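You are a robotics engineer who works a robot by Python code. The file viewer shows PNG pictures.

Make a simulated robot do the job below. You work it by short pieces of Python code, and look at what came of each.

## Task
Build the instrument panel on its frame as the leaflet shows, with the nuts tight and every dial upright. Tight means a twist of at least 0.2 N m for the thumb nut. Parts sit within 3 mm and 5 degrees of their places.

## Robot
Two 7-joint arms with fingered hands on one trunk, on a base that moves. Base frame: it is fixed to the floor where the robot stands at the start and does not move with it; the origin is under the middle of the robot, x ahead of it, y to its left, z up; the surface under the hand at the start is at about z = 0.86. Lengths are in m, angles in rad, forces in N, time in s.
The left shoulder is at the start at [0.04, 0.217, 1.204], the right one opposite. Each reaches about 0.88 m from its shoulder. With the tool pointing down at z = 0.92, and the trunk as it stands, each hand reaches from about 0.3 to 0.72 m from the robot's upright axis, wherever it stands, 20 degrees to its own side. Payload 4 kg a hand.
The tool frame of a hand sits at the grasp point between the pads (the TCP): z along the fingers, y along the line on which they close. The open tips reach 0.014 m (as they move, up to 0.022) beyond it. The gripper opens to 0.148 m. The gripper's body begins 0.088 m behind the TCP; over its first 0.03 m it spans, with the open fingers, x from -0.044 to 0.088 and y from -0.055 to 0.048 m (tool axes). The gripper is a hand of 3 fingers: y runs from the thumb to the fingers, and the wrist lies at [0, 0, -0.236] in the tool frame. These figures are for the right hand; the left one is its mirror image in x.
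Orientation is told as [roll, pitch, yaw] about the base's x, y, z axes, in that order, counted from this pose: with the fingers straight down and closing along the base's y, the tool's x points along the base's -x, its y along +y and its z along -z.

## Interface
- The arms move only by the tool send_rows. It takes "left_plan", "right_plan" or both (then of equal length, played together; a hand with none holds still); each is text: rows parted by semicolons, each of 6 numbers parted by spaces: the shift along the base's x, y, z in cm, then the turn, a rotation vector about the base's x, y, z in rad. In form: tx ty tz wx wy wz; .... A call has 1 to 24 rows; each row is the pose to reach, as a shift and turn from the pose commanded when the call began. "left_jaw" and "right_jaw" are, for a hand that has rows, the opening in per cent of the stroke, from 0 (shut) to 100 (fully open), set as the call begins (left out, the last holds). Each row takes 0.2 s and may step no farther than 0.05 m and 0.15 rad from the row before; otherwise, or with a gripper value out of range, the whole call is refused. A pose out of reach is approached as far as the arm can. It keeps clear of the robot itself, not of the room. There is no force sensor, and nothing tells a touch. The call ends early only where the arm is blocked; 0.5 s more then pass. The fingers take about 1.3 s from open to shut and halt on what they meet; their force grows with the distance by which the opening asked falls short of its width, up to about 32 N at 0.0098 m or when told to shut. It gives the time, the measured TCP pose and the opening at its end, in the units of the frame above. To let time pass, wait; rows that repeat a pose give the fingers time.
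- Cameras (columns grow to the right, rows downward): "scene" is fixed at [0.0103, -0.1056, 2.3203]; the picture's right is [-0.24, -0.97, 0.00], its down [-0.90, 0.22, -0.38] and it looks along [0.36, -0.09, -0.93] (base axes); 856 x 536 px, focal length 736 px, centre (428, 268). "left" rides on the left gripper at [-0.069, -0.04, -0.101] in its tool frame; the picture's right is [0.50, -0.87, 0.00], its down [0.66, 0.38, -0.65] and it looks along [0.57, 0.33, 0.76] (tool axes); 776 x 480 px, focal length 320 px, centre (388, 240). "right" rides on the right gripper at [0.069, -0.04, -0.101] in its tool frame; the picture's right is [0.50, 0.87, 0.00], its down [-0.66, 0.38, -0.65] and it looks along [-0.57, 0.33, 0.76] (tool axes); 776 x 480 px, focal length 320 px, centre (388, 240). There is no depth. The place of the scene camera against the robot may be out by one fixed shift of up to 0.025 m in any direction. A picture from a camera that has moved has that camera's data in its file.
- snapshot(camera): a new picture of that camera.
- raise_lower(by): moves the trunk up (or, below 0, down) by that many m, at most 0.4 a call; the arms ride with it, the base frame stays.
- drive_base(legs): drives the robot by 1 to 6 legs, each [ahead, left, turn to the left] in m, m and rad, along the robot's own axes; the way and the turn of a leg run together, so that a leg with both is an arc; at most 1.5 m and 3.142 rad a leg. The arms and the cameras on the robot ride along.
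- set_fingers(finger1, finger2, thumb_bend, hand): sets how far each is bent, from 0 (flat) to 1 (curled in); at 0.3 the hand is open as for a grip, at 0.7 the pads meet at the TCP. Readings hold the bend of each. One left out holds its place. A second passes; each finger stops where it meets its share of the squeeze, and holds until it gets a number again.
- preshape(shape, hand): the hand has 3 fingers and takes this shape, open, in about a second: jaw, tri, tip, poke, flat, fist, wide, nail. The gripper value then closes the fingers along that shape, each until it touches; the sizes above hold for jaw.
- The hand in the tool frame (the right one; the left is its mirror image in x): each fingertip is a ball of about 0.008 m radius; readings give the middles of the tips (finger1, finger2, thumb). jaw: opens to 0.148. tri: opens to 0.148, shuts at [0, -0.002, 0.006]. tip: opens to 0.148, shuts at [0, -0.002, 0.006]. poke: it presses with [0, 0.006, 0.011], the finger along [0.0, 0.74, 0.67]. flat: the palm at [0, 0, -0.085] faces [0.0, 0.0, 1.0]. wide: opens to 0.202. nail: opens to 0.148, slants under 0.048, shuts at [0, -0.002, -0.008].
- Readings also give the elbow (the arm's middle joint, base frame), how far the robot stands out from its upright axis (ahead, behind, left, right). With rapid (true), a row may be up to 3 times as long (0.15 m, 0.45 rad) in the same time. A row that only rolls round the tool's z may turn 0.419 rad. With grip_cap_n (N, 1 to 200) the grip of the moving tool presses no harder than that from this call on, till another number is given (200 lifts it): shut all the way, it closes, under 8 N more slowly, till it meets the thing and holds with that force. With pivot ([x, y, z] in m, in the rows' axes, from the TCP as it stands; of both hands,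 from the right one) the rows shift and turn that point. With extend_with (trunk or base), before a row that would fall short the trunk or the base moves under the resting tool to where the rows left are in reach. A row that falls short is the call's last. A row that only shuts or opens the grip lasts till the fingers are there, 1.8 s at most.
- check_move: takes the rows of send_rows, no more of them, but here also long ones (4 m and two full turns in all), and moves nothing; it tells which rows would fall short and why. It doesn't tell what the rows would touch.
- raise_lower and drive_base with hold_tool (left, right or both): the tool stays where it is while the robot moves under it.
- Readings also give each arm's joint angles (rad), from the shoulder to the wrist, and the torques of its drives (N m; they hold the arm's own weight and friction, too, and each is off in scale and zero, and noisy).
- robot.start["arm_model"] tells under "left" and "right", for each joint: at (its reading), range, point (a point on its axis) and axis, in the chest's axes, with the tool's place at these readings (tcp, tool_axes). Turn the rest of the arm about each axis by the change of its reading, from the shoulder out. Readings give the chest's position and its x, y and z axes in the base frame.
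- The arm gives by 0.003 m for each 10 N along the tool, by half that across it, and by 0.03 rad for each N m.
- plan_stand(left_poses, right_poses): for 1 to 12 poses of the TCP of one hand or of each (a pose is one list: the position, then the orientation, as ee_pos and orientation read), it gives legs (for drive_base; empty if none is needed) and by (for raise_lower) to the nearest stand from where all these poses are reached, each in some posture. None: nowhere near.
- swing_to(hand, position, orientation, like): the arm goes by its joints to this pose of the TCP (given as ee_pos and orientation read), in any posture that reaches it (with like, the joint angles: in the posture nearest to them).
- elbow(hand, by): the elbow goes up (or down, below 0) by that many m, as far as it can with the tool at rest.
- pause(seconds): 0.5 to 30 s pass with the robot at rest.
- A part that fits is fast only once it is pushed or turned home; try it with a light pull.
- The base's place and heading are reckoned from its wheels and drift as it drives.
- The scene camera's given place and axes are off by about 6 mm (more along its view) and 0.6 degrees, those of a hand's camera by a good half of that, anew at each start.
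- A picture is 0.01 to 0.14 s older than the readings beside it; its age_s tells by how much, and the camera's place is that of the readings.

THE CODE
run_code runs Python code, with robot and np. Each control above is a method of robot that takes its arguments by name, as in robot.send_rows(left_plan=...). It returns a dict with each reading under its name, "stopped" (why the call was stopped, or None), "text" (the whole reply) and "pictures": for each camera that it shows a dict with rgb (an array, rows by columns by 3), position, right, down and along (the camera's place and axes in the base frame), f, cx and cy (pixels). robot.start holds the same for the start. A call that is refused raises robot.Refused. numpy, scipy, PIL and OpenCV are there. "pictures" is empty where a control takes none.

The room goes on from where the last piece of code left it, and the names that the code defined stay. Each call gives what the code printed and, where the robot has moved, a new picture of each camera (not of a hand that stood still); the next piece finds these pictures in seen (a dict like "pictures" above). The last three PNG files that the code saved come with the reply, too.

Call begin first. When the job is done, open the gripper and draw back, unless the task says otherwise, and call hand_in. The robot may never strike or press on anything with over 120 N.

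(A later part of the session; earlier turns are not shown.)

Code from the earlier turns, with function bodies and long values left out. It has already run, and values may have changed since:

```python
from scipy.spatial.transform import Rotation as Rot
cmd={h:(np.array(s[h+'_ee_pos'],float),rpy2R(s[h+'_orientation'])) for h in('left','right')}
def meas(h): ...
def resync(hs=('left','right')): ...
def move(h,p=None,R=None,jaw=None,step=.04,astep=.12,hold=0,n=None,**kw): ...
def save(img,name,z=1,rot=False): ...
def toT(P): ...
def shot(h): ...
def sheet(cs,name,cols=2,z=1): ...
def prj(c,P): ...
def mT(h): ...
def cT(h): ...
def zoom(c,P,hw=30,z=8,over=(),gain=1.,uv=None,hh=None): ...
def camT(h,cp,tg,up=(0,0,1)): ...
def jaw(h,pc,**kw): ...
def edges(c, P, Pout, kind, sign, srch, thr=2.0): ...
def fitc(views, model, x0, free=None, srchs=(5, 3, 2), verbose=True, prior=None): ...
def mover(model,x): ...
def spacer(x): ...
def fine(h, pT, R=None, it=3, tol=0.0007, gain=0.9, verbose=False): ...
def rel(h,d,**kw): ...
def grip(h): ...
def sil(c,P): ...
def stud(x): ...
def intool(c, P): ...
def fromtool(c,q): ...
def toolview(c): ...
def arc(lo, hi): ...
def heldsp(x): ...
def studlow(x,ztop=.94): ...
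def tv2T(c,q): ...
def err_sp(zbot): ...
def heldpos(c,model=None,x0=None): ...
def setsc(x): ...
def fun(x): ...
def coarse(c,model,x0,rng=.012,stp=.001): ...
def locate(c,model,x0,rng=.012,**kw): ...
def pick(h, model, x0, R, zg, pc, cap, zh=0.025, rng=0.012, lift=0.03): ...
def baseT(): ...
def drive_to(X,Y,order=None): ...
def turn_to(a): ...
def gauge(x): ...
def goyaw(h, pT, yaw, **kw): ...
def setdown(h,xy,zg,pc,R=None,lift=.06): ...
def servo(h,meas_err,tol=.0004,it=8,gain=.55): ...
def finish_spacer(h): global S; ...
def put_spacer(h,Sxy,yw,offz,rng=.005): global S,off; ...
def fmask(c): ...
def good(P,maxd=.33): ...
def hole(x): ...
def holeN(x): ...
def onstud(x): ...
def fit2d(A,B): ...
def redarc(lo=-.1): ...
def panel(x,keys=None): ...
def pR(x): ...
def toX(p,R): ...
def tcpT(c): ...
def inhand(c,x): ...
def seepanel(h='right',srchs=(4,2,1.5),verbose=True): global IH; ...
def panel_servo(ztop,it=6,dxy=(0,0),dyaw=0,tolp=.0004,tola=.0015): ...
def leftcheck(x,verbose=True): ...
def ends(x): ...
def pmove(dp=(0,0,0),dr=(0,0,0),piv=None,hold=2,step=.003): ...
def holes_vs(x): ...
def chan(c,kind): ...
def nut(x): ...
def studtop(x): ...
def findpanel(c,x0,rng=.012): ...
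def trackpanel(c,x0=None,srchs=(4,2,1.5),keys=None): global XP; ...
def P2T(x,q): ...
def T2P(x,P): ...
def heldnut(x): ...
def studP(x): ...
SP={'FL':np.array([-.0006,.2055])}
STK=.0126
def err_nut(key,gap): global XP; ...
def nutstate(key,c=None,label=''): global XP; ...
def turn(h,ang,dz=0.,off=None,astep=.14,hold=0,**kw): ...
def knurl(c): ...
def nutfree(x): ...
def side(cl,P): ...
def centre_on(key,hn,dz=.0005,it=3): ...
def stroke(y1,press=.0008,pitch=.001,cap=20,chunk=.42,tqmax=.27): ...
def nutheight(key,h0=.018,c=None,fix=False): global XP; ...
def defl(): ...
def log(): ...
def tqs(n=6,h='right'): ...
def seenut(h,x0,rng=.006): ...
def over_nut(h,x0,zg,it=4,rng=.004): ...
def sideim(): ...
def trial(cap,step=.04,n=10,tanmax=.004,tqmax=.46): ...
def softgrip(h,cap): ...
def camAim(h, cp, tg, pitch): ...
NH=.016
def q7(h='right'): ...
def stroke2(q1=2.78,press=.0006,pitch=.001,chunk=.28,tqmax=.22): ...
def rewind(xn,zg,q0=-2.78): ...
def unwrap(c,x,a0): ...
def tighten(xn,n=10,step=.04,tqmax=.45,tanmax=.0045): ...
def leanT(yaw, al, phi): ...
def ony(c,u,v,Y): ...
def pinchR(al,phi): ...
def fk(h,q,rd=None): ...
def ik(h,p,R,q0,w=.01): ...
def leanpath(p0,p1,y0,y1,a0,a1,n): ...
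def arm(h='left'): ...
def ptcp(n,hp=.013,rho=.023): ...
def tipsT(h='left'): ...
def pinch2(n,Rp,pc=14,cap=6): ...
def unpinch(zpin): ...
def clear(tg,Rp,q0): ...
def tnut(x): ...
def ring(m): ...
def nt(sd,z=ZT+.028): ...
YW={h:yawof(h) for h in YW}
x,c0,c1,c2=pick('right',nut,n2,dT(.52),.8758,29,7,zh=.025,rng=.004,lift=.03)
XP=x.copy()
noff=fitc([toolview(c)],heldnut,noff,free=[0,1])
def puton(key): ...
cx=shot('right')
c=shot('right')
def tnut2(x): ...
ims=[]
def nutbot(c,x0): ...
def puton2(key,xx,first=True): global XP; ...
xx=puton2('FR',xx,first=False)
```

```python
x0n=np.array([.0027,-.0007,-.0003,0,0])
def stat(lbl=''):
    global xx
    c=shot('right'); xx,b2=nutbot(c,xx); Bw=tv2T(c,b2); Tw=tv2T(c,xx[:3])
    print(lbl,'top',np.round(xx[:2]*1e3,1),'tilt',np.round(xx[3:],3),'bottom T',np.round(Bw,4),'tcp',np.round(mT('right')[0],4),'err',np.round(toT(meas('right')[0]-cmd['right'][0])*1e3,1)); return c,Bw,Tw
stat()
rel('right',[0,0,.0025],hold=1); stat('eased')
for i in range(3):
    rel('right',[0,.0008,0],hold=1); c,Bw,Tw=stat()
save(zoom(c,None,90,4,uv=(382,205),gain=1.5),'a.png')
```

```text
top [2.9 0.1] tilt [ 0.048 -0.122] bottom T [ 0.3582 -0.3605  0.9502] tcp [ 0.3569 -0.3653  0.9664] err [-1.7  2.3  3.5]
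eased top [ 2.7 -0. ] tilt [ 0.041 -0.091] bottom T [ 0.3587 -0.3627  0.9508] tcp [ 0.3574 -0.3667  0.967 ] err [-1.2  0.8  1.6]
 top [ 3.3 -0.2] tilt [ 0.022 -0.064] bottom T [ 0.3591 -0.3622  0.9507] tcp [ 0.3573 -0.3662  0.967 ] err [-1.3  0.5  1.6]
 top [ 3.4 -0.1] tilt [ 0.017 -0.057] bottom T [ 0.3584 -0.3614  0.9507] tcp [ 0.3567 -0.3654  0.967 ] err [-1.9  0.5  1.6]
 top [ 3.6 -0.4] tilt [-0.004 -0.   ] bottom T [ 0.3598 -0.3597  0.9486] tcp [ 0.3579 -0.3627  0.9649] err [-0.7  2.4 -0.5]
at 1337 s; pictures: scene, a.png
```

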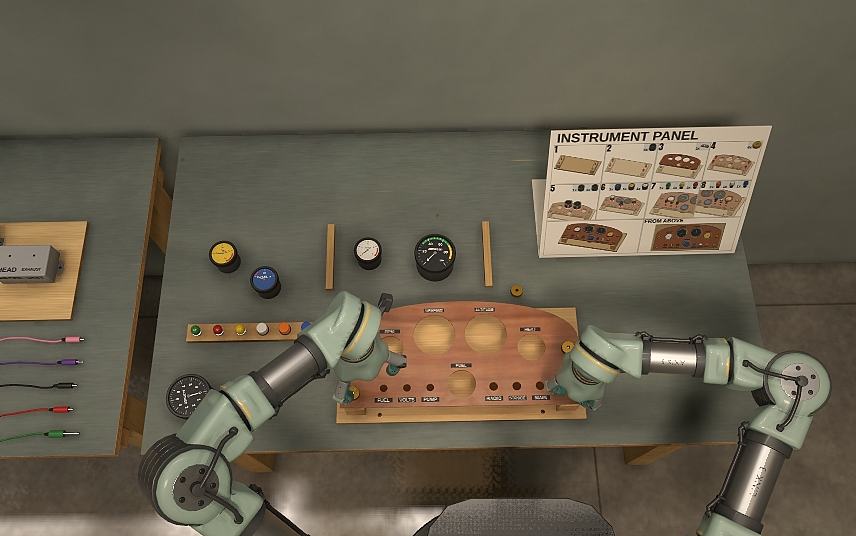

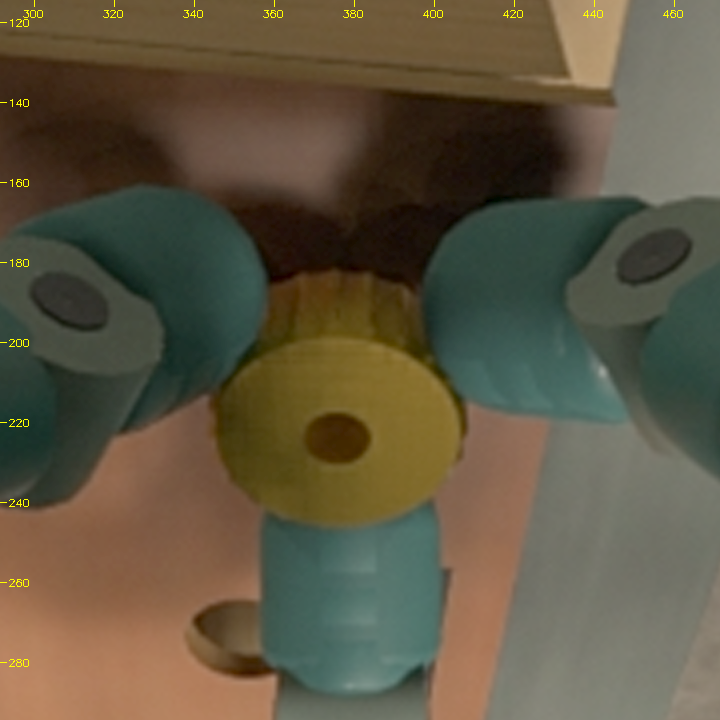

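```python
for i in range(6):
    rel('right',[0,0,-.001],hold=1); c,Bw,Tw=stat()
    if (meas('right')[0]-cmd['right'][0])[2]>.0008 or np.linalg.norm(xx[3:])>.08 or mT('right')[0][2]<.9605: break
save(zoom(c,None,90,4,uv=(382,205),gain=1.5),'a.png'); log()
```

```text
top [ 3.5 -0.6] tilt [0.005 0.001] bottom T [ 0.3599 -0.3597  0.9484] tcp [ 0.358  -0.3627  0.9647] err [-0.6  2.5  0.3]
 top [ 3.5 -0.5] tilt [ 0.005 -0.   ] bottom T [ 0.3581 -0.3592  0.948 ] tcp [ 0.3562 -0.3623  0.9643] err [-2.4  2.9  0.9]
yaw 1.15 tq7 0.08 w 0.0235 rad [15.8 19.3 20.1] tan [ 0.1  1.2 -0.3] z [5.1 4.6 5.1] err [-2.4  2.9  0.9] yawerr -0.000
at 1338 s; pictures: scene, a.png
```

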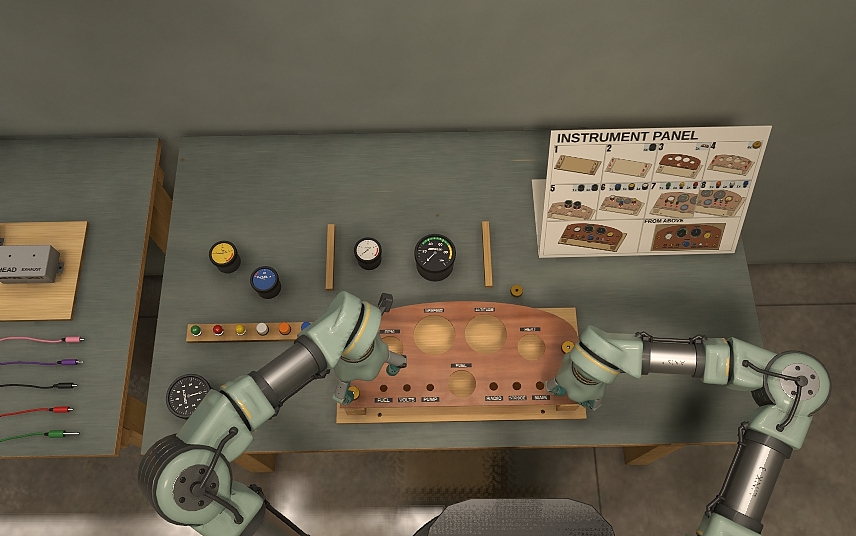

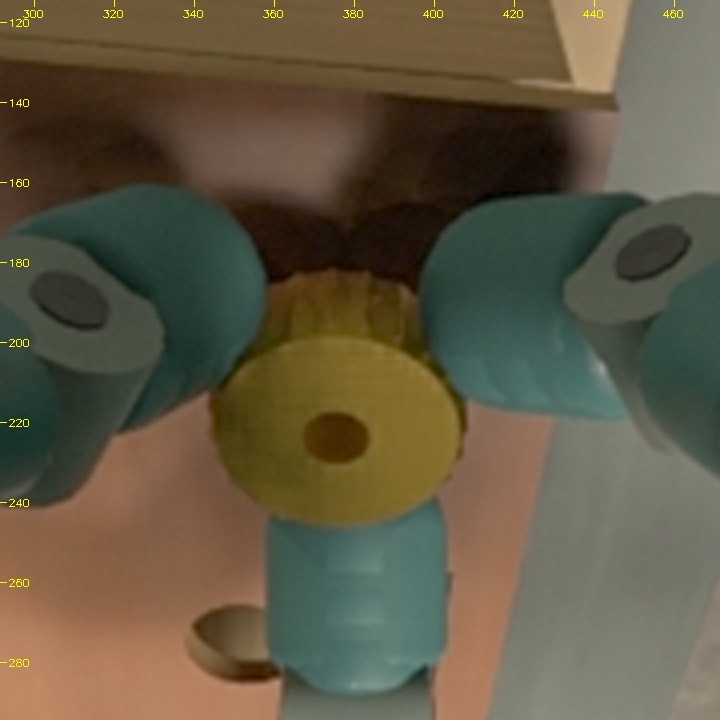

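```python
jaw('right',20,grip_cap_n=7); jaw('right',30); resync(['right']); c=shot('right')
xa=locate(c,nutfree,[.359,-.3597,.9635],.004); xb=fitc([c],nutfree,xa,free=[0,1,2]); im1=zoom(c,xa,50,5,mover(nutfree,xa),gain=1.5)
goyaw('right',cT('right')+[0,0,.003],YW['right']+2.6,astep=.14,hold=1); c2=shot('right')
xa2=locate(c2,nutfree,xa,.004); xb=fitc([c,c2],nutfree,(xa+xa2)/2,free=[0,1,2],srchs=(8,5,3,2))
sheet([im1,zoom(c2,xa2,50,5,mover(nutfree,xb),gain=1.5)],'a.png',2)
```

```text
fit [ 0.3578 -0.3626  0.9635] n 110 med 0.58 in 0.63
fit [ 0.3577 -0.3615  0.9619] n 109 med 0.56 in 0.57
fit [ 0.359  -0.3631  0.9635] n 107 med 0.50 in 0.62
fit [ 0.3585 -0.3627  0.9635] n 207 med 1.03 in 0.37
at 1344 s; pictures: scene, right, a.png
```

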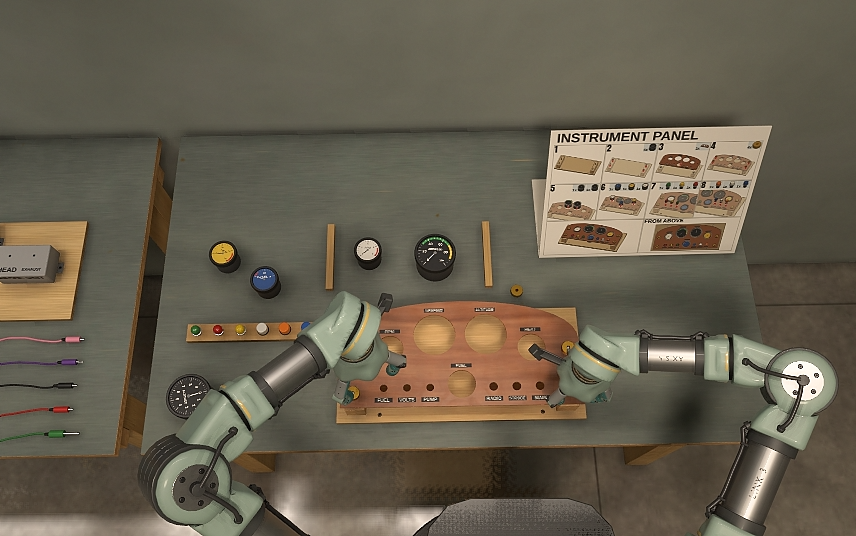

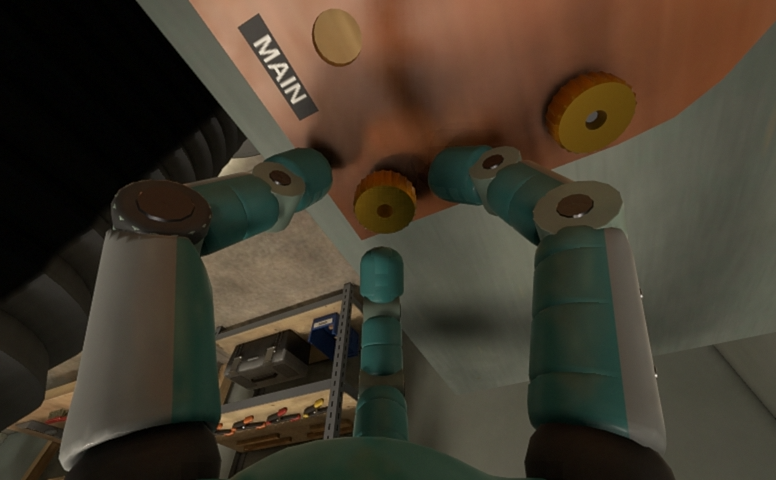

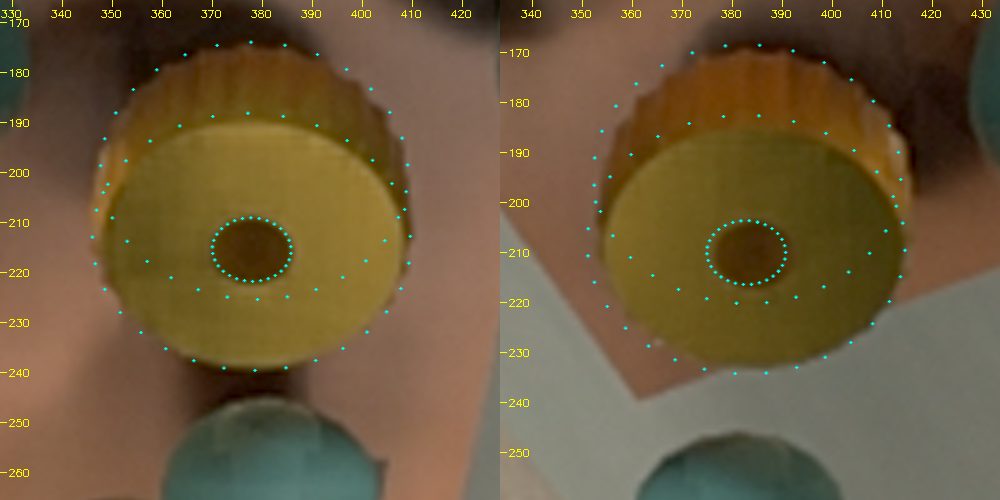

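```python
xn=np.array([.3583,-.3625,.9622]); ims=[]
xn=rewind(xn,xn[2])
for k in range(3):
    softgrip('right',10); log()
    hit,a=stroke2(press=.0008)
    xn[2]-=.001*a/6.283
    if hit: break
    xn=rewind(xn,max(xn[2],.9572)); c=shot('right'); ims.append(zoom(c,xn,45,5,mover(nutfree,xn),gain=1.5))
sheet(ims,'a.png',3); print(hit,xn)
```

```text
nut [ 0.3599 -0.3624  0.9622] [108.     0.41   0.77] e [ 1.3  0.9 -2.3]
 nut [ 0.3575 -0.3623  0.9622] [108.     0.5    0.67] e [-0.6  0.1 -0.2]
yaw 5.33 tq7 0.00 w 0.0222 rad [17.1 19.1 18. ] tan [ 0.3  0.1 -0.5] z [5.3 6.4 5.1] err [ 0.2  2.1 -0.4] yawerr 0.000
tq7 [0.15, 0.14, 0.02, 0.12, 0.12, 0.1, 0.12, 0.1, 0.13, 0.11, 0.08, 0.07, 0.13, 0.13, 0.01, 0.0, 0.11, 0.12, 0.12, 0.06, 0.04]
yaw -0.37 tq7 0.04 w 0.0222 rad [17.7 18.6 19.5] tan [-0.  -0.  -0.4] z [5.2 6.  5. ] err [0.8 2.2 1.2] yawerr 0.008
 nut [ 0.3587 -0.3635  0.9613] [106.     0.51   0.64] e [ 0.5 -0.2 -1.8]
 nut [ 0.3608 -0.3641  0.9613] [104.     0.42   0.73] e [ 0.9 -0.4 -0.8]
 nut [ 0.358  -0.3634  0.9613] [107.     0.52   0.58] e [-1.3  1.   1.3]
 nut [ 0.3591 -0.3639  0.9613] [106.     0.44   0.7 ] e [-0.1 -0.7 -0.2]
yaw 5.18 tq7 0.02 w 0.0202 rad [17.6 19.3 19.2] tan [-0.5 -0.3  0.4] z [5.6 6.6 6.4] err [-0.7 -2.5  0.3] yawerr 0.000
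tq7 [0.01, 0.02, 0.13, 0.06, 0.11, 0.05, 0.03, 0.15, 0.04, 0.15, 0.14, 0.13, 0.08, 0.13, 0.05, 0.14, 0.15, 0.12, 0.13, 0.07]
yaw -0.36 tq7 0.07 w 0.0208 rad [18.8 18.3 18.6] tan [ 0.1  0.2 -0.2] z [5.4 7.3 6.1] err [-0.7 -1.3  1.1] yawerr -0.001
 nut [ 0.3591 -0.3629  0.9604] [105.     0.43   0.71] e [ 0.  -1.2 -1.9]
 nut [ 0.3592 -0.3633  0.9604] [105.     0.42   0.62] e [-0.7  0.7  0.4]
 nut [ 0.3596 -0.3632  0.9604] [104.     0.49   0.61] e [-0.1  0.5  0.8]
 nut [ 0.3577 -0.3614  0.9604] [103.     0.4    0.59] e [0.3 0.3 0.6]
yaw 5.19 tq7 0.04 w 0.0190 rad [18.6 19.5 17.2] tan [ 0.5  0.4 -0.8] z [6.1 7.  5.5] err [ 0.1 -0.  -0.8] yawerr -0.001
tq7 [0.02, 0.14, 0.05, 0.13, 0.13, 0.15, 0.1, 0.11, 0.14, 0.12, 0.12, 0.13, 0.11, 0.13, 0.13, 0.13, 0.1, 0.15, 0.11, 0.1]
yaw -0.35 tq7 0.10 w 0.0209 rad [18.2 17.6 16.5] tan [0.1 1.4 0.3] z [5.2 5.3 6.6] err [ 1.  -1.3  0.5] yawerr -0.003
 nut [ 0.3592 -0.3626  0.9595] [108.     0.45   0.79] e [ 0.4 -1.5 -1.9]
 nut [ 0.3595 -0.363   0.9595] [108.     0.39   0.79] e [-0.   0.2 -0.4]
False [ 0.3595 -0.363   0.9595]
at 1449 s; pictures: scene, right, a.png
```

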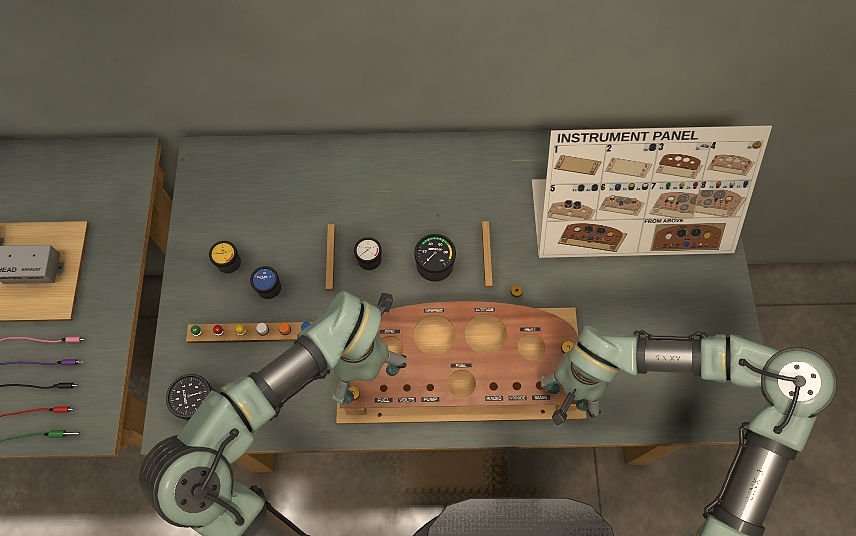

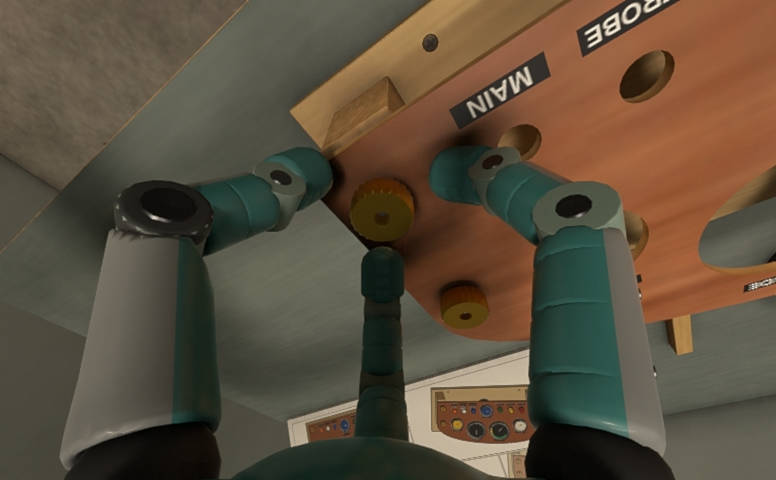

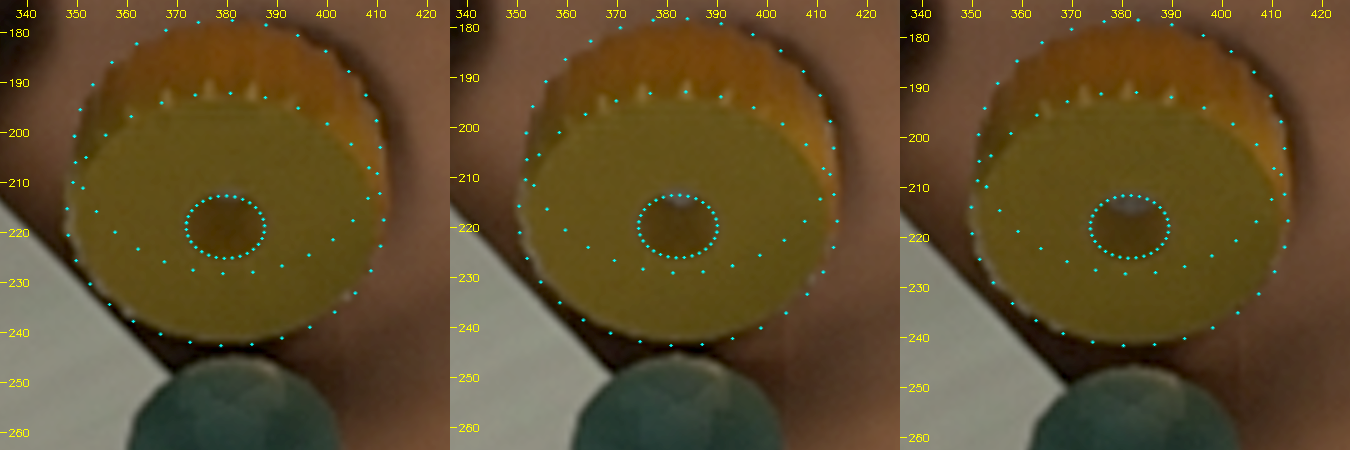

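```python
xn[2]=.9592
for k in range(3):
    softgrip('right',10); log()
    hit,a=stroke2(press=.0002)
    xn[2]-=.001*a/6.283
    if hit: break
    xn=rewind(xn,max(xn[2],.9575))
print(hit,xn,q7())
if hit and q7()<1.0:
    T_=tighten(xn,n=24,step=.07,tqmax=.445); save(tighten.pic,'a.png')
```

```text
yaw 5.19 tq7 0.13 w 0.0208 rad [19.2 19.8 16.9] tan [ 0.3 -0.   0.1] z [6.3 6.1 5.9] err [-0.9  0.   0.5] yawerr -0.008
tq7 [0.13, 0.11, 0.13, 0.13, 0.12, 0.12, 0.13, 0.12, 0.12, 0.12, 0.13, 0.02, 0.13, 0.12, 0.12, 0.13, 0.13, 0.13, 0.11, 0.12, 0.13]
yaw -0.37 tq7 0.13 w 0.0201 rad [18.  19.1 16.7] tan [-1.   0.5 -0.6] z [5.6 5.1 6.7] err [-1.4 -1.1  1.1] yawerr -0.000
 nut [ 0.3596 -0.3629  0.9583] [108.     0.49   0.81] e [ 0.7  0.1 -0.8]
 nut [ 0.3595 -0.363   0.9583] [107.     0.44   0.86] e [ 0.5 -0.1 -0.9]
 nut [ 0.3594 -0.363   0.9583] [108.     0.4    0.81] e [ 0.3  0.1 -0.8]
 nut [ 0.3588 -0.3625  0.9583] [106.     0.51   0.73] e [-1.9  0.   1.8]
yaw 5.19 tq7 0.02 w 0.0186 rad [19.2 18.4 16.2] tan [-0.3 -0.1  0.6] z [5.7 5.3 6. ] err [ 0.6 -0.6 -1.1] yawerr -0.004
tq7 [0.11, 0.13, 0.13, 0.11, 0.12, 0.15, 0.13, 0.11, 0.02, 0.24]
yaw 2.39 tq7 0.24 w 0.0172 rad [15.9 14.8 14.4] tan [-1.9 -2.2  0.6] z [5.2 4.1 6.3] err [ 0.9  1.4 -0.3] yawerr 0.005
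True [ 0.3588 -0.3625  0.9579] 0.141
yaw 2.32 tq7 0.25 w 0.0172 rad [15.9 15.9 14.4] tan [-1.9 -0.4  0.6] z [5.2 3.5 6.3] err [ 1.   1.1 -0.5] yawerr 0.007
yaw 2.25 tq7 0.26 w 0.0168 rad [15.9 15.9 14.4] tan [-1.9 -0.4  0.6] z [5.2 3.5 6.3] err [ 1.   1.1 -0.3] yawerr 0.007
yaw 2.18 tq7 0.32 w 0.0179 rad [15.9 15.9 15. ] tan [-1.9 -0.4  0.4] z [5.2 3.5 4.9] err [ 0.8  1.  -0.3] yawerr 0.005
yaw 2.11 tq7 0.31 w 0.0179 rad [15.5 15.9 15. ] tan [-0.6 -0.4  0.4] z [5.3 3.5 4.9] err [ 1.   0.9 -0.3] yawerr 0.007
yaw 2.04 tq7 0.32 w 0.0181 rad [15.5 15.9 13.7] tan [-0.6 -0.4 -0.5] z [5.3 3.5 4.8] err [ 0.9  1.  -0.4] yawerr 0.001
yaw 1.97 tq7 0.34 w 0.0175 rad [15.5 15.9 13.7] tan [-0.6 -0.4 -0.5] z [5.3 3.5 4.8] err [ 1.1  0.9 -0.3] yawerr 0.005
yaw 1.90 tq7 0.35 w 0.0175 rad [15.5 15.9 13.7] tan [-0.6 -0.4 -0.5] z [5.3 3.5 4.8] err [ 1.1  1.  -0.3] yawerr 0.005
yaw 1.83 tq7 0.38 w 0.0175 rad [15.5 15.9 13.7] tan [-0.6 -0.4 -0.5] z [5.3 3.5 4.8] err [ 1.1  1.  -0.4] yawerr 0.005
yaw 1.76 tq7 0.39 w 0.0175 rad [15.5 15.9 13.7] tan [-0.6 -0.4 -0.5] z [5.3 3.5 4.8] err [ 1.2  1.1 -0.5] yawerr 0.001
yaw 1.69 tq7 0.41 w 0.0175 rad [15.5 15.9 13.7] tan [-0.6 -0.4 -0.5] z [5.3 3.5 4.8] err [ 1.4  1.  -0.3] yawerr 0.009
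yaw 1.62 tq7 0.39 w 0.0175 rad [15.5 15.9 13.7] tan [-0.6 -0.4 -0.5] z [5.3 3.5 4.8] err [ 1.5  0.9 -0.2] yawerr 0.002
yaw 1.55 tq7 0.20 w 0.0180 rad [16.5 15.9 12.7] tan [-1.9  4.   0.7] z [6.1 3.5 4.2] err [ 3.2  1.4 -0.4] yawerr 0.003
yaw 1.48 tq7 0.27 w 0.0182 rad [16.5 16.3 12.7] tan [-1.9  0.8  0.7] z [6.1 3.9 4.2] err [ 3.5  1.4 -0.3] yawerr -0.001
yaw 1.41 tq7 0.25 w 0.0182 rad [15.9 17.  12.7] tan [-1.7  0.5  0.7] z [5.4 3.8 4.2] err [ 3.5 -0.5 -0.8] yawerr -0.000
yaw 1.34 tq7 0.27 w 0.0184 rad [15.9 16.  13. ] tan [-1.7  0.7 -0.4] z [5.4 5.4 3.7] err [ 3.5 -0.9 -0.8] yawerr 0.002
yaw 1.27 tq7 0.28 w 0.0179 rad [16.1 16.4 12.7] tan [-3.7 -2.   0.3] z [5.3 5.1 5.1] err [ 3.6 -0.8 -0.7] yawerr 0.001
yaw 1.20 tq7 0.31 w 0.0178 rad [14.9 16.4 11.3] tan [-3.6 -2.  -0.3] z [4.5 5.1 4.9] err [ 5.   0.8 -0.5] yawerr 0.004
yaw 1.13 tq7 0.37 w 0.0178 rad [14.9 17.5 12.8] tan [-3.6 -2.4  0.4] z [4.5 4.4 4.4] err [ 4.8  0.6 -0.6] yawerr 0.007
yaw 1.06 tq7 0.40 w 0.0180 rad [14.5 16.8 13.7] tan [-1.2 -1.4  0. ] z [5.1 4.5 5.3] err [2.1 0.  1.1] yawerr 0.004
yaw 0.99 tq7 0.36 w 0.0180 rad [14.5 16.8 14.8] tan [-1.2 -1.4 -0.4] z [5.1 4.5 6. ] err [1.7 0.  1.3] yawerr 0.004
yaw 0.92 tq7 0.27 w 0.0181 rad [16.  16.2 14.8] tan [ 0.7 -0.5 -0.4] z [4.2 5.1 6. ] err [ 1.2 -0.2  0.6] yawerr 0.003
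yaw 0.85 tq7 0.25 w 0.0182 rad [16.1 17.4 14.8] tan [ 1.9  0.5 -0.4] z [5.7 4.1 6. ] err [ 1.8 -0.  -0.1] yawerr 0.004
yaw 0.78 tq7 0.28 w 0.0179 rad [16.9 16.7 14.8] tan [ 0.6 -0.6 -0.4] z [6.9 3.7 6. ] err [ 1.8  0.3 -0. ] yawerr 0.002
yaw 0.71 tq7 0.27 w 0.0178 rad [16.9 16.7 14.8] tan [-0.7 -0.6 -0.4] z [6.4 3.7 6. ] err [ 1.9  0.1 -0. ] yawerr 0.007
at 1512 s; pictures: scene, right, a.png
```

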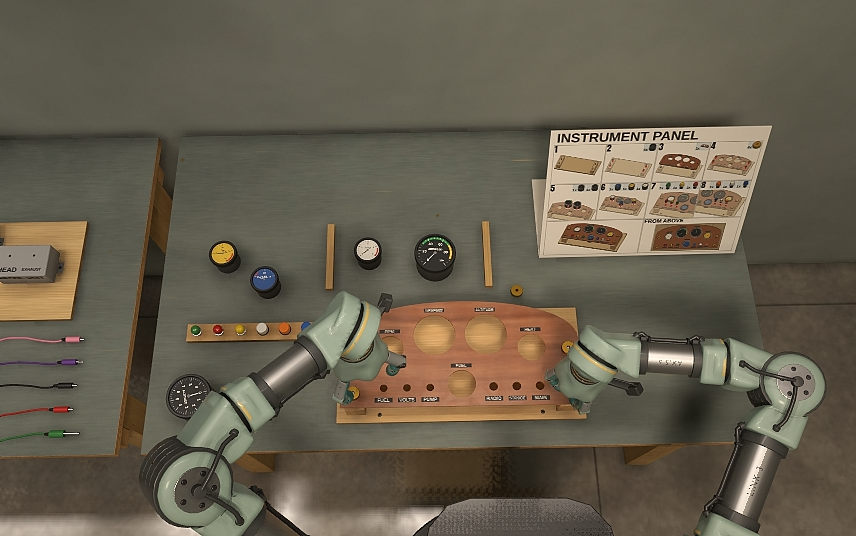

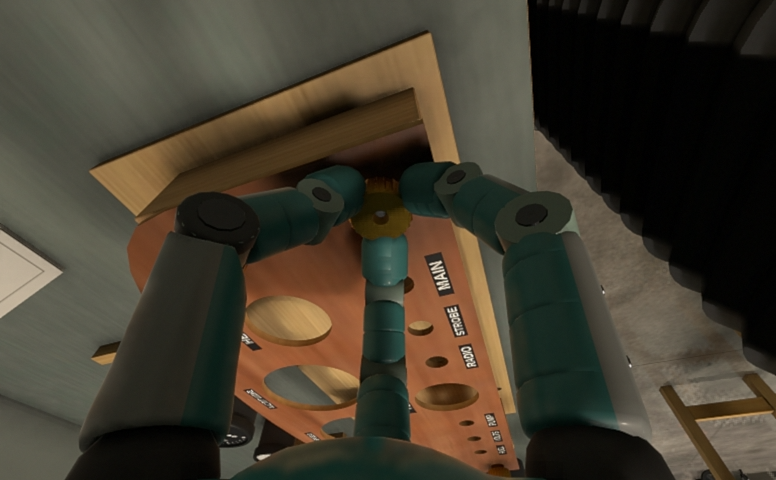

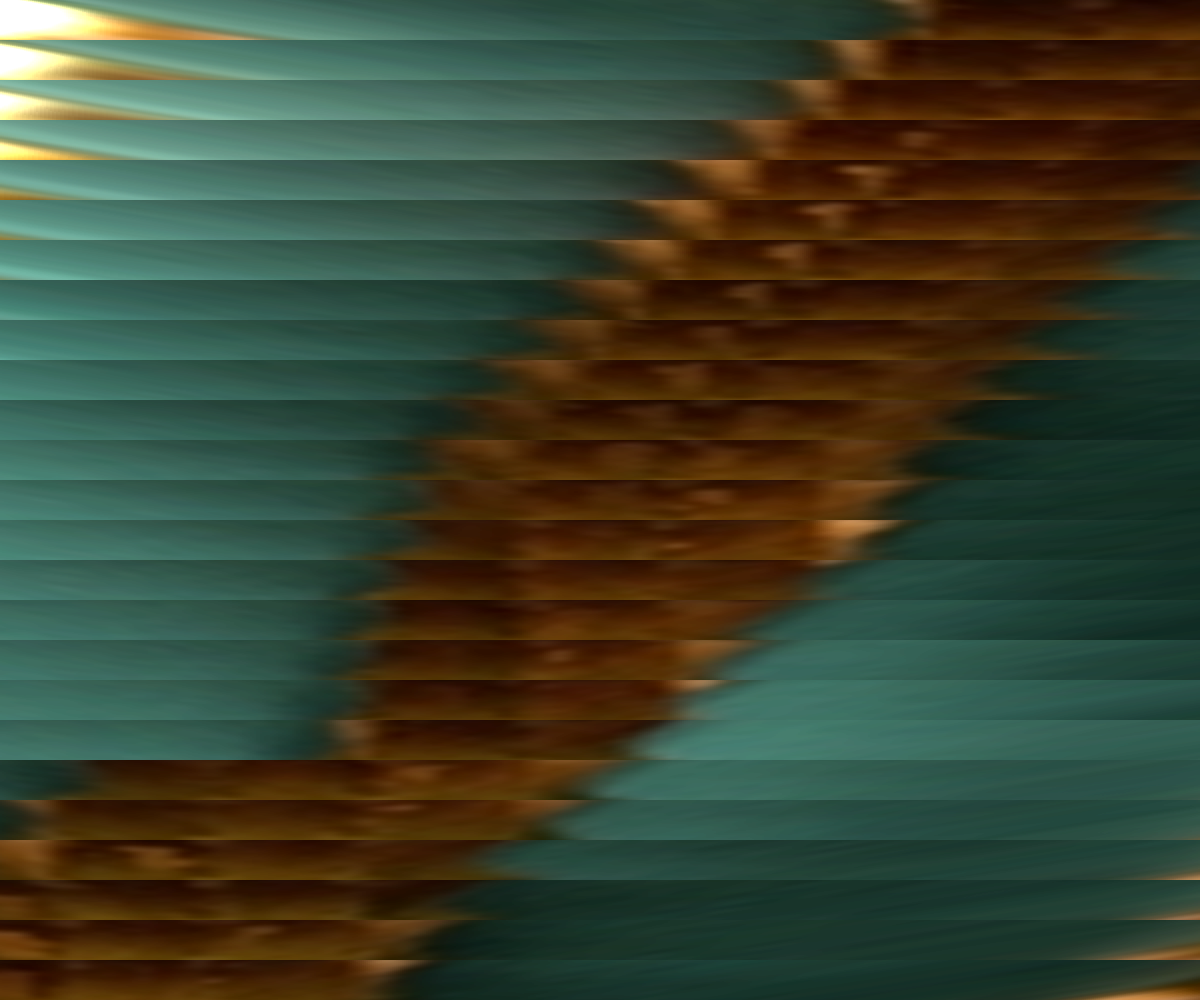

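```python
jaw('right',30); resync(['right'])
goyaw('right',cT('right')+[0,0,.001],YW['right']+1.2,hold=1)
xn[2]=.9572; xn=over_nut('right',xn,.9570,it=5)
softgrip('right',10); log()
T_=tighten(xn,n=12,step=.045,tqmax=.445); save(tighten.pic,'a.png')
```

```text
nut [ 0.3591 -0.3621  0.9572] [108.     0.5    0.78] e [ 0.9  1.  -1.8]
 nut [ 0.3587 -0.363   0.9572] [108.     0.45   0.67] e [-0.4  0.2  0. ]
yaw 1.91 tq7 0.07 w 0.0130 rad [15.1 14.8 13.8] tan [1. 1. 0.] z [6.1 5.5 5.8] err [-0.4  0.8  0.3] yawerr -0.004
yaw 1.87 tq7 0.04 w 0.0130 rad [15.1 14.6 13.8] tan [ 1.  -0.6  0. ] z [6.1 5.1 5.8] err [-0.5  1.   0.3] yawerr -0.001
yaw 1.82 tq7 0.10 w 0.0127 rad [14.5 14.9 13.8] tan [-0.2 -1.2  0. ] z [6.  4.8 5.8] err [-0.8  0.7  0.4] yawerr -0.000
yaw 1.78 tq7 0.09 w 0.0127 rad [14.5 14.9 13.8] tan [-0.2 -1.2  0. ] z [6.  4.8 5.8] err [-1.3  0.4 -0.2] yawerr -0.000
yaw 1.73 tq7 0.03 w 0.0131 rad [14.5 14.9 13.8] tan [-0.2 -1.2  0. ] z [6.  4.8 5.8] err [-1.4  0.5 -0.3] yawerr -0.000
yaw 1.69 tq7 0.07 w 0.0131 rad [14.5 14.9 14.6] tan [-0.2 -1.2  0.1] z [6.  4.8 5.4] err [-1.5  0.6 -0.1] yawerr -0.001
yaw 1.64 tq7 -0.01 w 0.0123 rad [14.5 14.3 13.8] tan [-0.2 -0.5 -0.6] z [6.  6.4 6.6] err [-1.3  0.8  0. ] yawerr -0.000
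yaw 1.60 tq7 0.13 w 0.0135 rad [14.5 14.9 15.2] tan [-0.2 -0.9  0.6] z [6.  4.8 6.3] err [-1.8  0.5 -0.3] yawerr -0.002
yaw 1.55 tq7 0.09 w 0.0135 rad [14.5 13.6 15.2] tan [-0.2 -1.2  0.6] z [6.  5.5 6.3] err [-1.7  0.6 -0.3] yawerr 0.002
yaw 1.51 tq7 0.03 w 0.0135 rad [15.7 15.  15.2] tan [-1.1 -0.8  0.6] z [6.8 4.6 6.3] err [-1.4  0.5 -0.3] yawerr 0.001
yaw 1.46 tq7 -0.03 w 0.0134 rad [15.7 13.4 15.2] tan [-1.1 -1.2  0.6] z [6.8 5.9 6.3] err [-1.4  0.6 -0.2] yawerr 0.001
yaw 1.42 tq7 0.12 w 0.0131 rad [14.8 14.6 13.4] tan [ 0.4 -1.1  0.5] z [6.2 5.4 5.9] err [-1.3  0.1 -0.2] yawerr -0.002
yaw 1.37 tq7 0.18 w 0.0131 rad [14.2 14.6 13.4] tan [-1.6 -2.4  0.5] z [6.3 5.3 5.9] err [-1.   0.2 -0.7] yawerr 0.001
at 1526 s; pictures: scene, right, a.png
```

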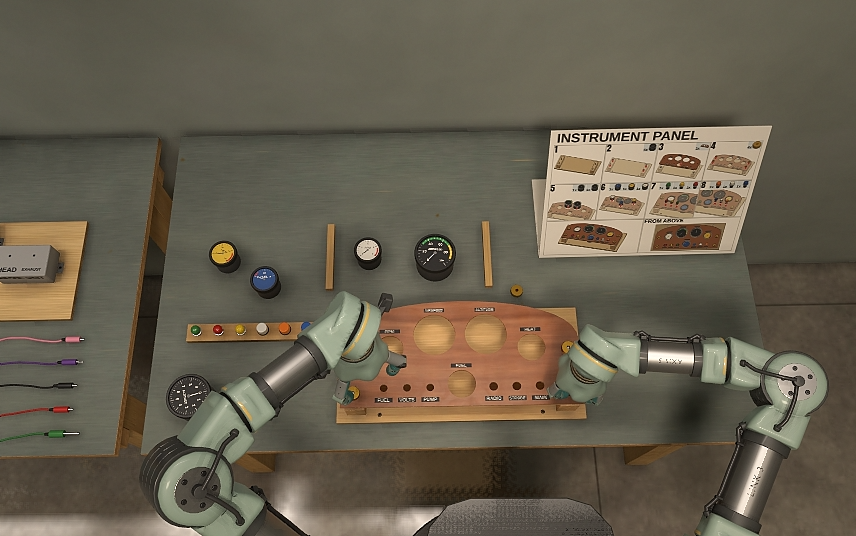

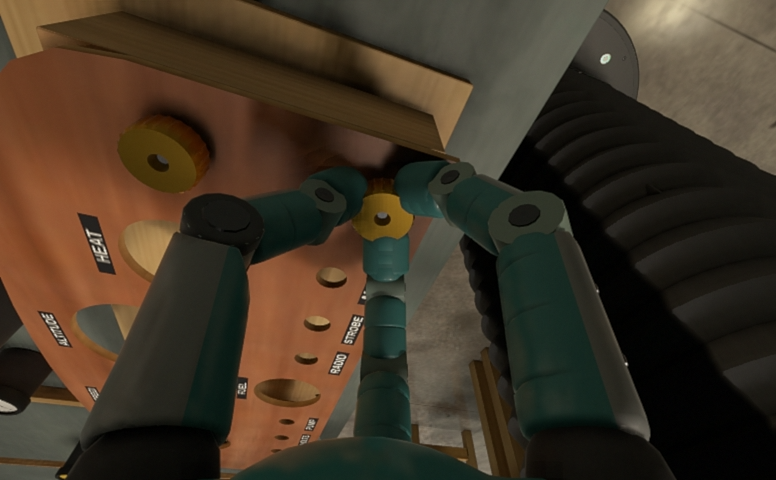

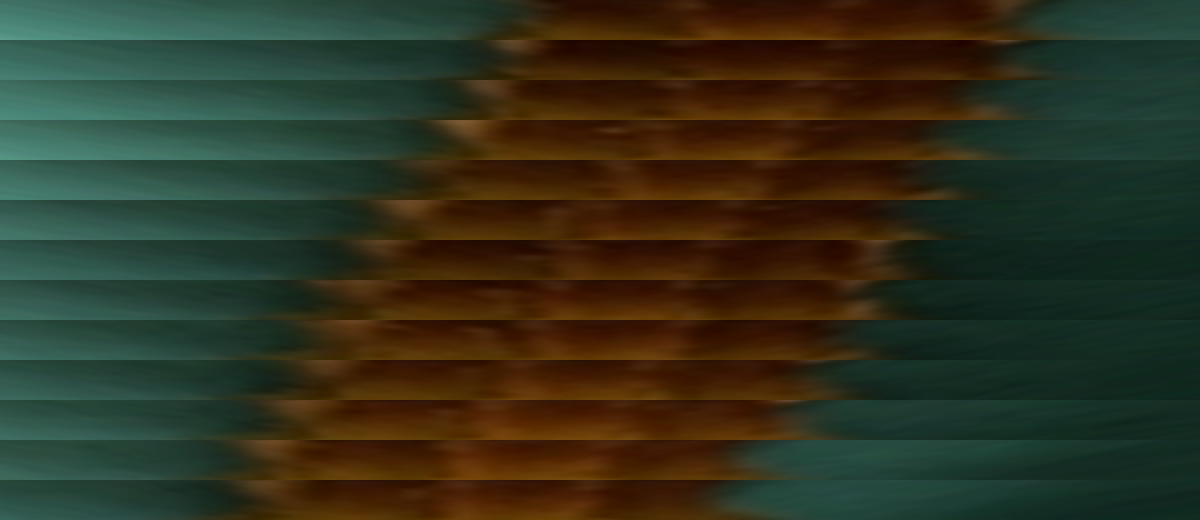

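```python
jaw('right',30); resync(['right']); cK0=shot('right')
goyaw('right',cT('right')+[0,0,.001],YW['right']+.55,hold=1)
xn=over_nut('right',xn,.9566,it=5)
def softgrip(h,cap=10,pc=11.5):
    jaw(h,19,grip_cap_n=7); jaw(h,pc,grip_cap_n=cap); move(h,hold=1)
softgrip('right'); log()
T_=tighten(xn,n=12,step=.045,tqmax=.445); save(tighten.pic,'a.png')
```

```text
nut [ 0.3592 -0.3634  0.9572] [107.     0.43   0.82] e [ 0.4 -0.8 -0.4]
 nut [ 0.3592 -0.3634  0.9572] [107.     0.43   0.74] e [ 0.3 -0.8 -0.6]
 nut [ 0.3592 -0.3628  0.9572] [107.     0.45   0.79] e [-0.3  0.6 -1.1]
 nut [ 0.3594 -0.3631  0.9572] [108.     0.46   0.79] e [0.  0.1 0.5]
yaw 1.92 tq7 0.06 w 0.0202 rad [16.1 16.3 15.5] tan [-0.2  0.3 -0.1] z [5.  5.9 5.1] err [ 0.1 -0.1 -0. ] yawerr -0.003
yaw 1.88 tq7 0.06 w 0.0200 rad [16.9 17.  15.5] tan [-0.5 -0.9 -0.1] z [5.1 4.8 5.1] err [ 0.2  0.1 -0.1] yawerr -0.001
yaw 1.83 tq7 0.14 w 0.0201 rad [15.4 17.  15.5] tan [-0.1 -0.9 -0.1] z [5.1 4.8 5.1] err [ 0.1 -0.1 -0.1] yawerr -0.001
yaw 1.79 tq7 0.13 w 0.0187 rad [14.9 15.2 14.9] tan [-1.2  0.1  0.1] z [4.5 4.5 5.5] err [-0.8 -0.5  0.2] yawerr -0.001
yaw 1.74 tq7 0.03 w 0.0169 rad [16.3 16.7 14.9] tan [-0.4 -1.1 -0.7] z [5.3 6.6 5.9] err [ 0.5 -0.5  1.5] yawerr -0.001
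yaw 1.70 tq7 0.05 w 0.0182 rad [15.4 17.  15.2] tan [-0.1 -0.6 -0.2] z [5.4 4.9 5. ] err [ 0.4 -0.8  1.4] yawerr -0.005
yaw 1.65 tq7 0.14 w 0.0182 rad [16.3 16.9 15.2] tan [-0.  -1.5 -0.2] z [4.8 4.5 5. ] err [ 0.5 -0.5  1.4] yawerr -0.000
yaw 1.61 tq7 0.15 w 0.0185 rad [16.3 16.3 15.2] tan [-0.  -0.2 -0.2] z [4.8 5.8 5. ] err [ 0.5 -0.3  1.4] yawerr 0.003
yaw 1.56 tq7 0.08 w 0.0189 rad [15.8 17.  15.2] tan [-1.3 -0.1 -0.2] z [5.5 6.  5. ] err [ 0.6 -0.3  1.4] yawerr -0.004
yaw 1.52 tq7 0.04 w 0.0187 rad [16.1 16.2 15.2] tan [-0.9 -0.9 -0.2] z [5.9 5.  5. ] err [ 0.2 -0.6  1.3] yawerr -0.005
yaw 1.47 tq7 0.17 w 0.0185 rad [16.1 15.4 15.2] tan [-0.9  0.3 -0.2] z [5.9 4.9 5. ] err [ 0.4 -0.3  1.2] yawerr -0.004
yaw 1.43 tq7 0.18 w 0.0178 rad [15.5 15.4 14.9] tan [0.3 0.3 0.4] z [5.8 4.9 4.6] err [ 0.7 -0.2  1.2] yawerr 0.001
yaw 1.38 tq7 0.08 w 0.0185 rad [15.4 16.5 15.1] tan [-0.1 -0.   0.4] z [4.5 5.3 4.9] err [ 0.1 -0.1  1.8] yawerr -0.002
at 1543 s; pictures: scene, right, a.png
```

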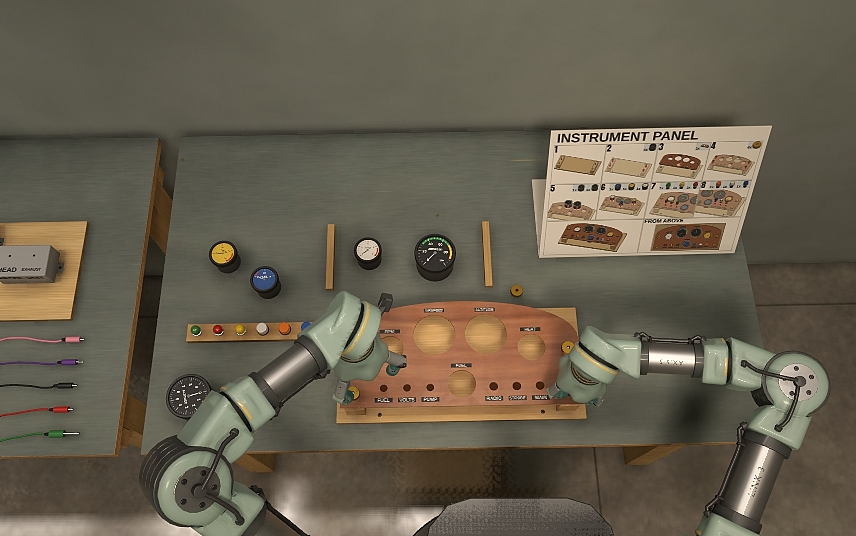

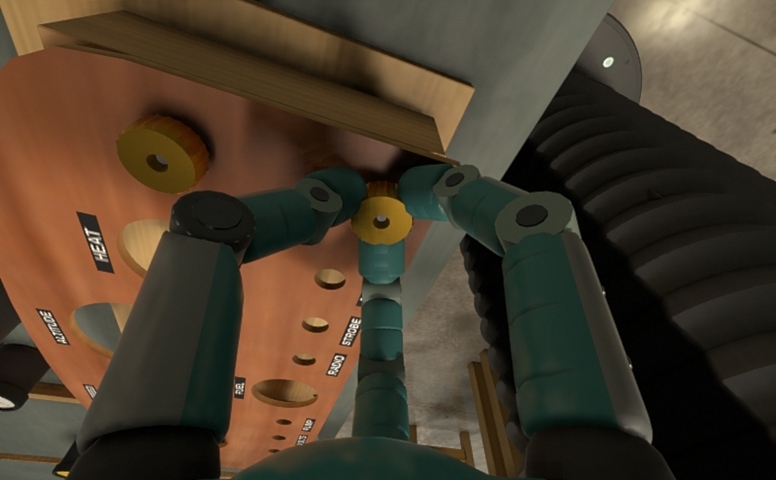

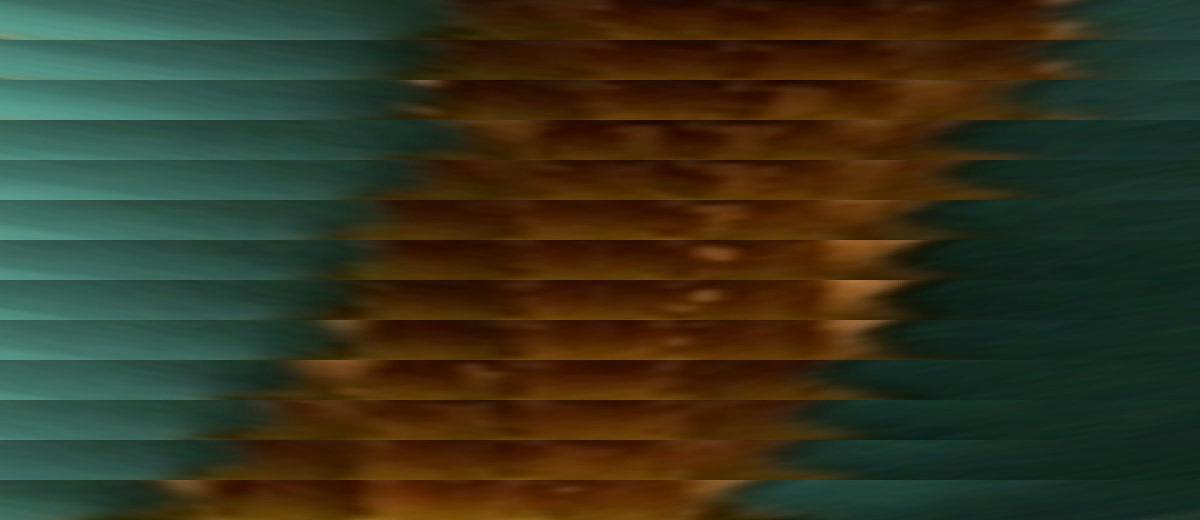

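```python
jaw('right',30); resync(['right']); c=shot('right')
def two(x): return nut([x[0],x[1],x[2]])+nut([x[0]+.08*np.cos(x[3]),x[1]+.08*np.sin(x[3]),x[2]])
xa=locate(c,nut,xn,.004); xb=locate(c,nut,xn+[.08,.001,0],.006); print(np.linalg.norm(xb-xa))
x2=fitc([c],two,np.r_[xa,np.arctan2(*(xb-xa)[1::-1])],srchs=(5,3,2)); print('tcp',tcpT(c)[0],'top-tcp',x2[:3]-tcpT(c)[0])
save(zoom(c,None,160,4,mover(two,x2),uv=(270,190),gain=1.5,hh=90),'a.png')
```

```text
fit [ 0.359  -0.3614  0.9572] n 94 med 0.29 in 0.72
fit [ 0.4403 -0.3606  0.9572] n 91 med 0.67 in 0.51
0.08135246548787702
fit [ 0.3594 -0.3626  0.9587  0.0127] n 187 med 0.54 in 0.58
tcp [ 0.3592 -0.3634  0.958 ] top-tcp [0.0003 0.0008 0.0007]
at 1545 s; pictures: scene, right, a.png
```

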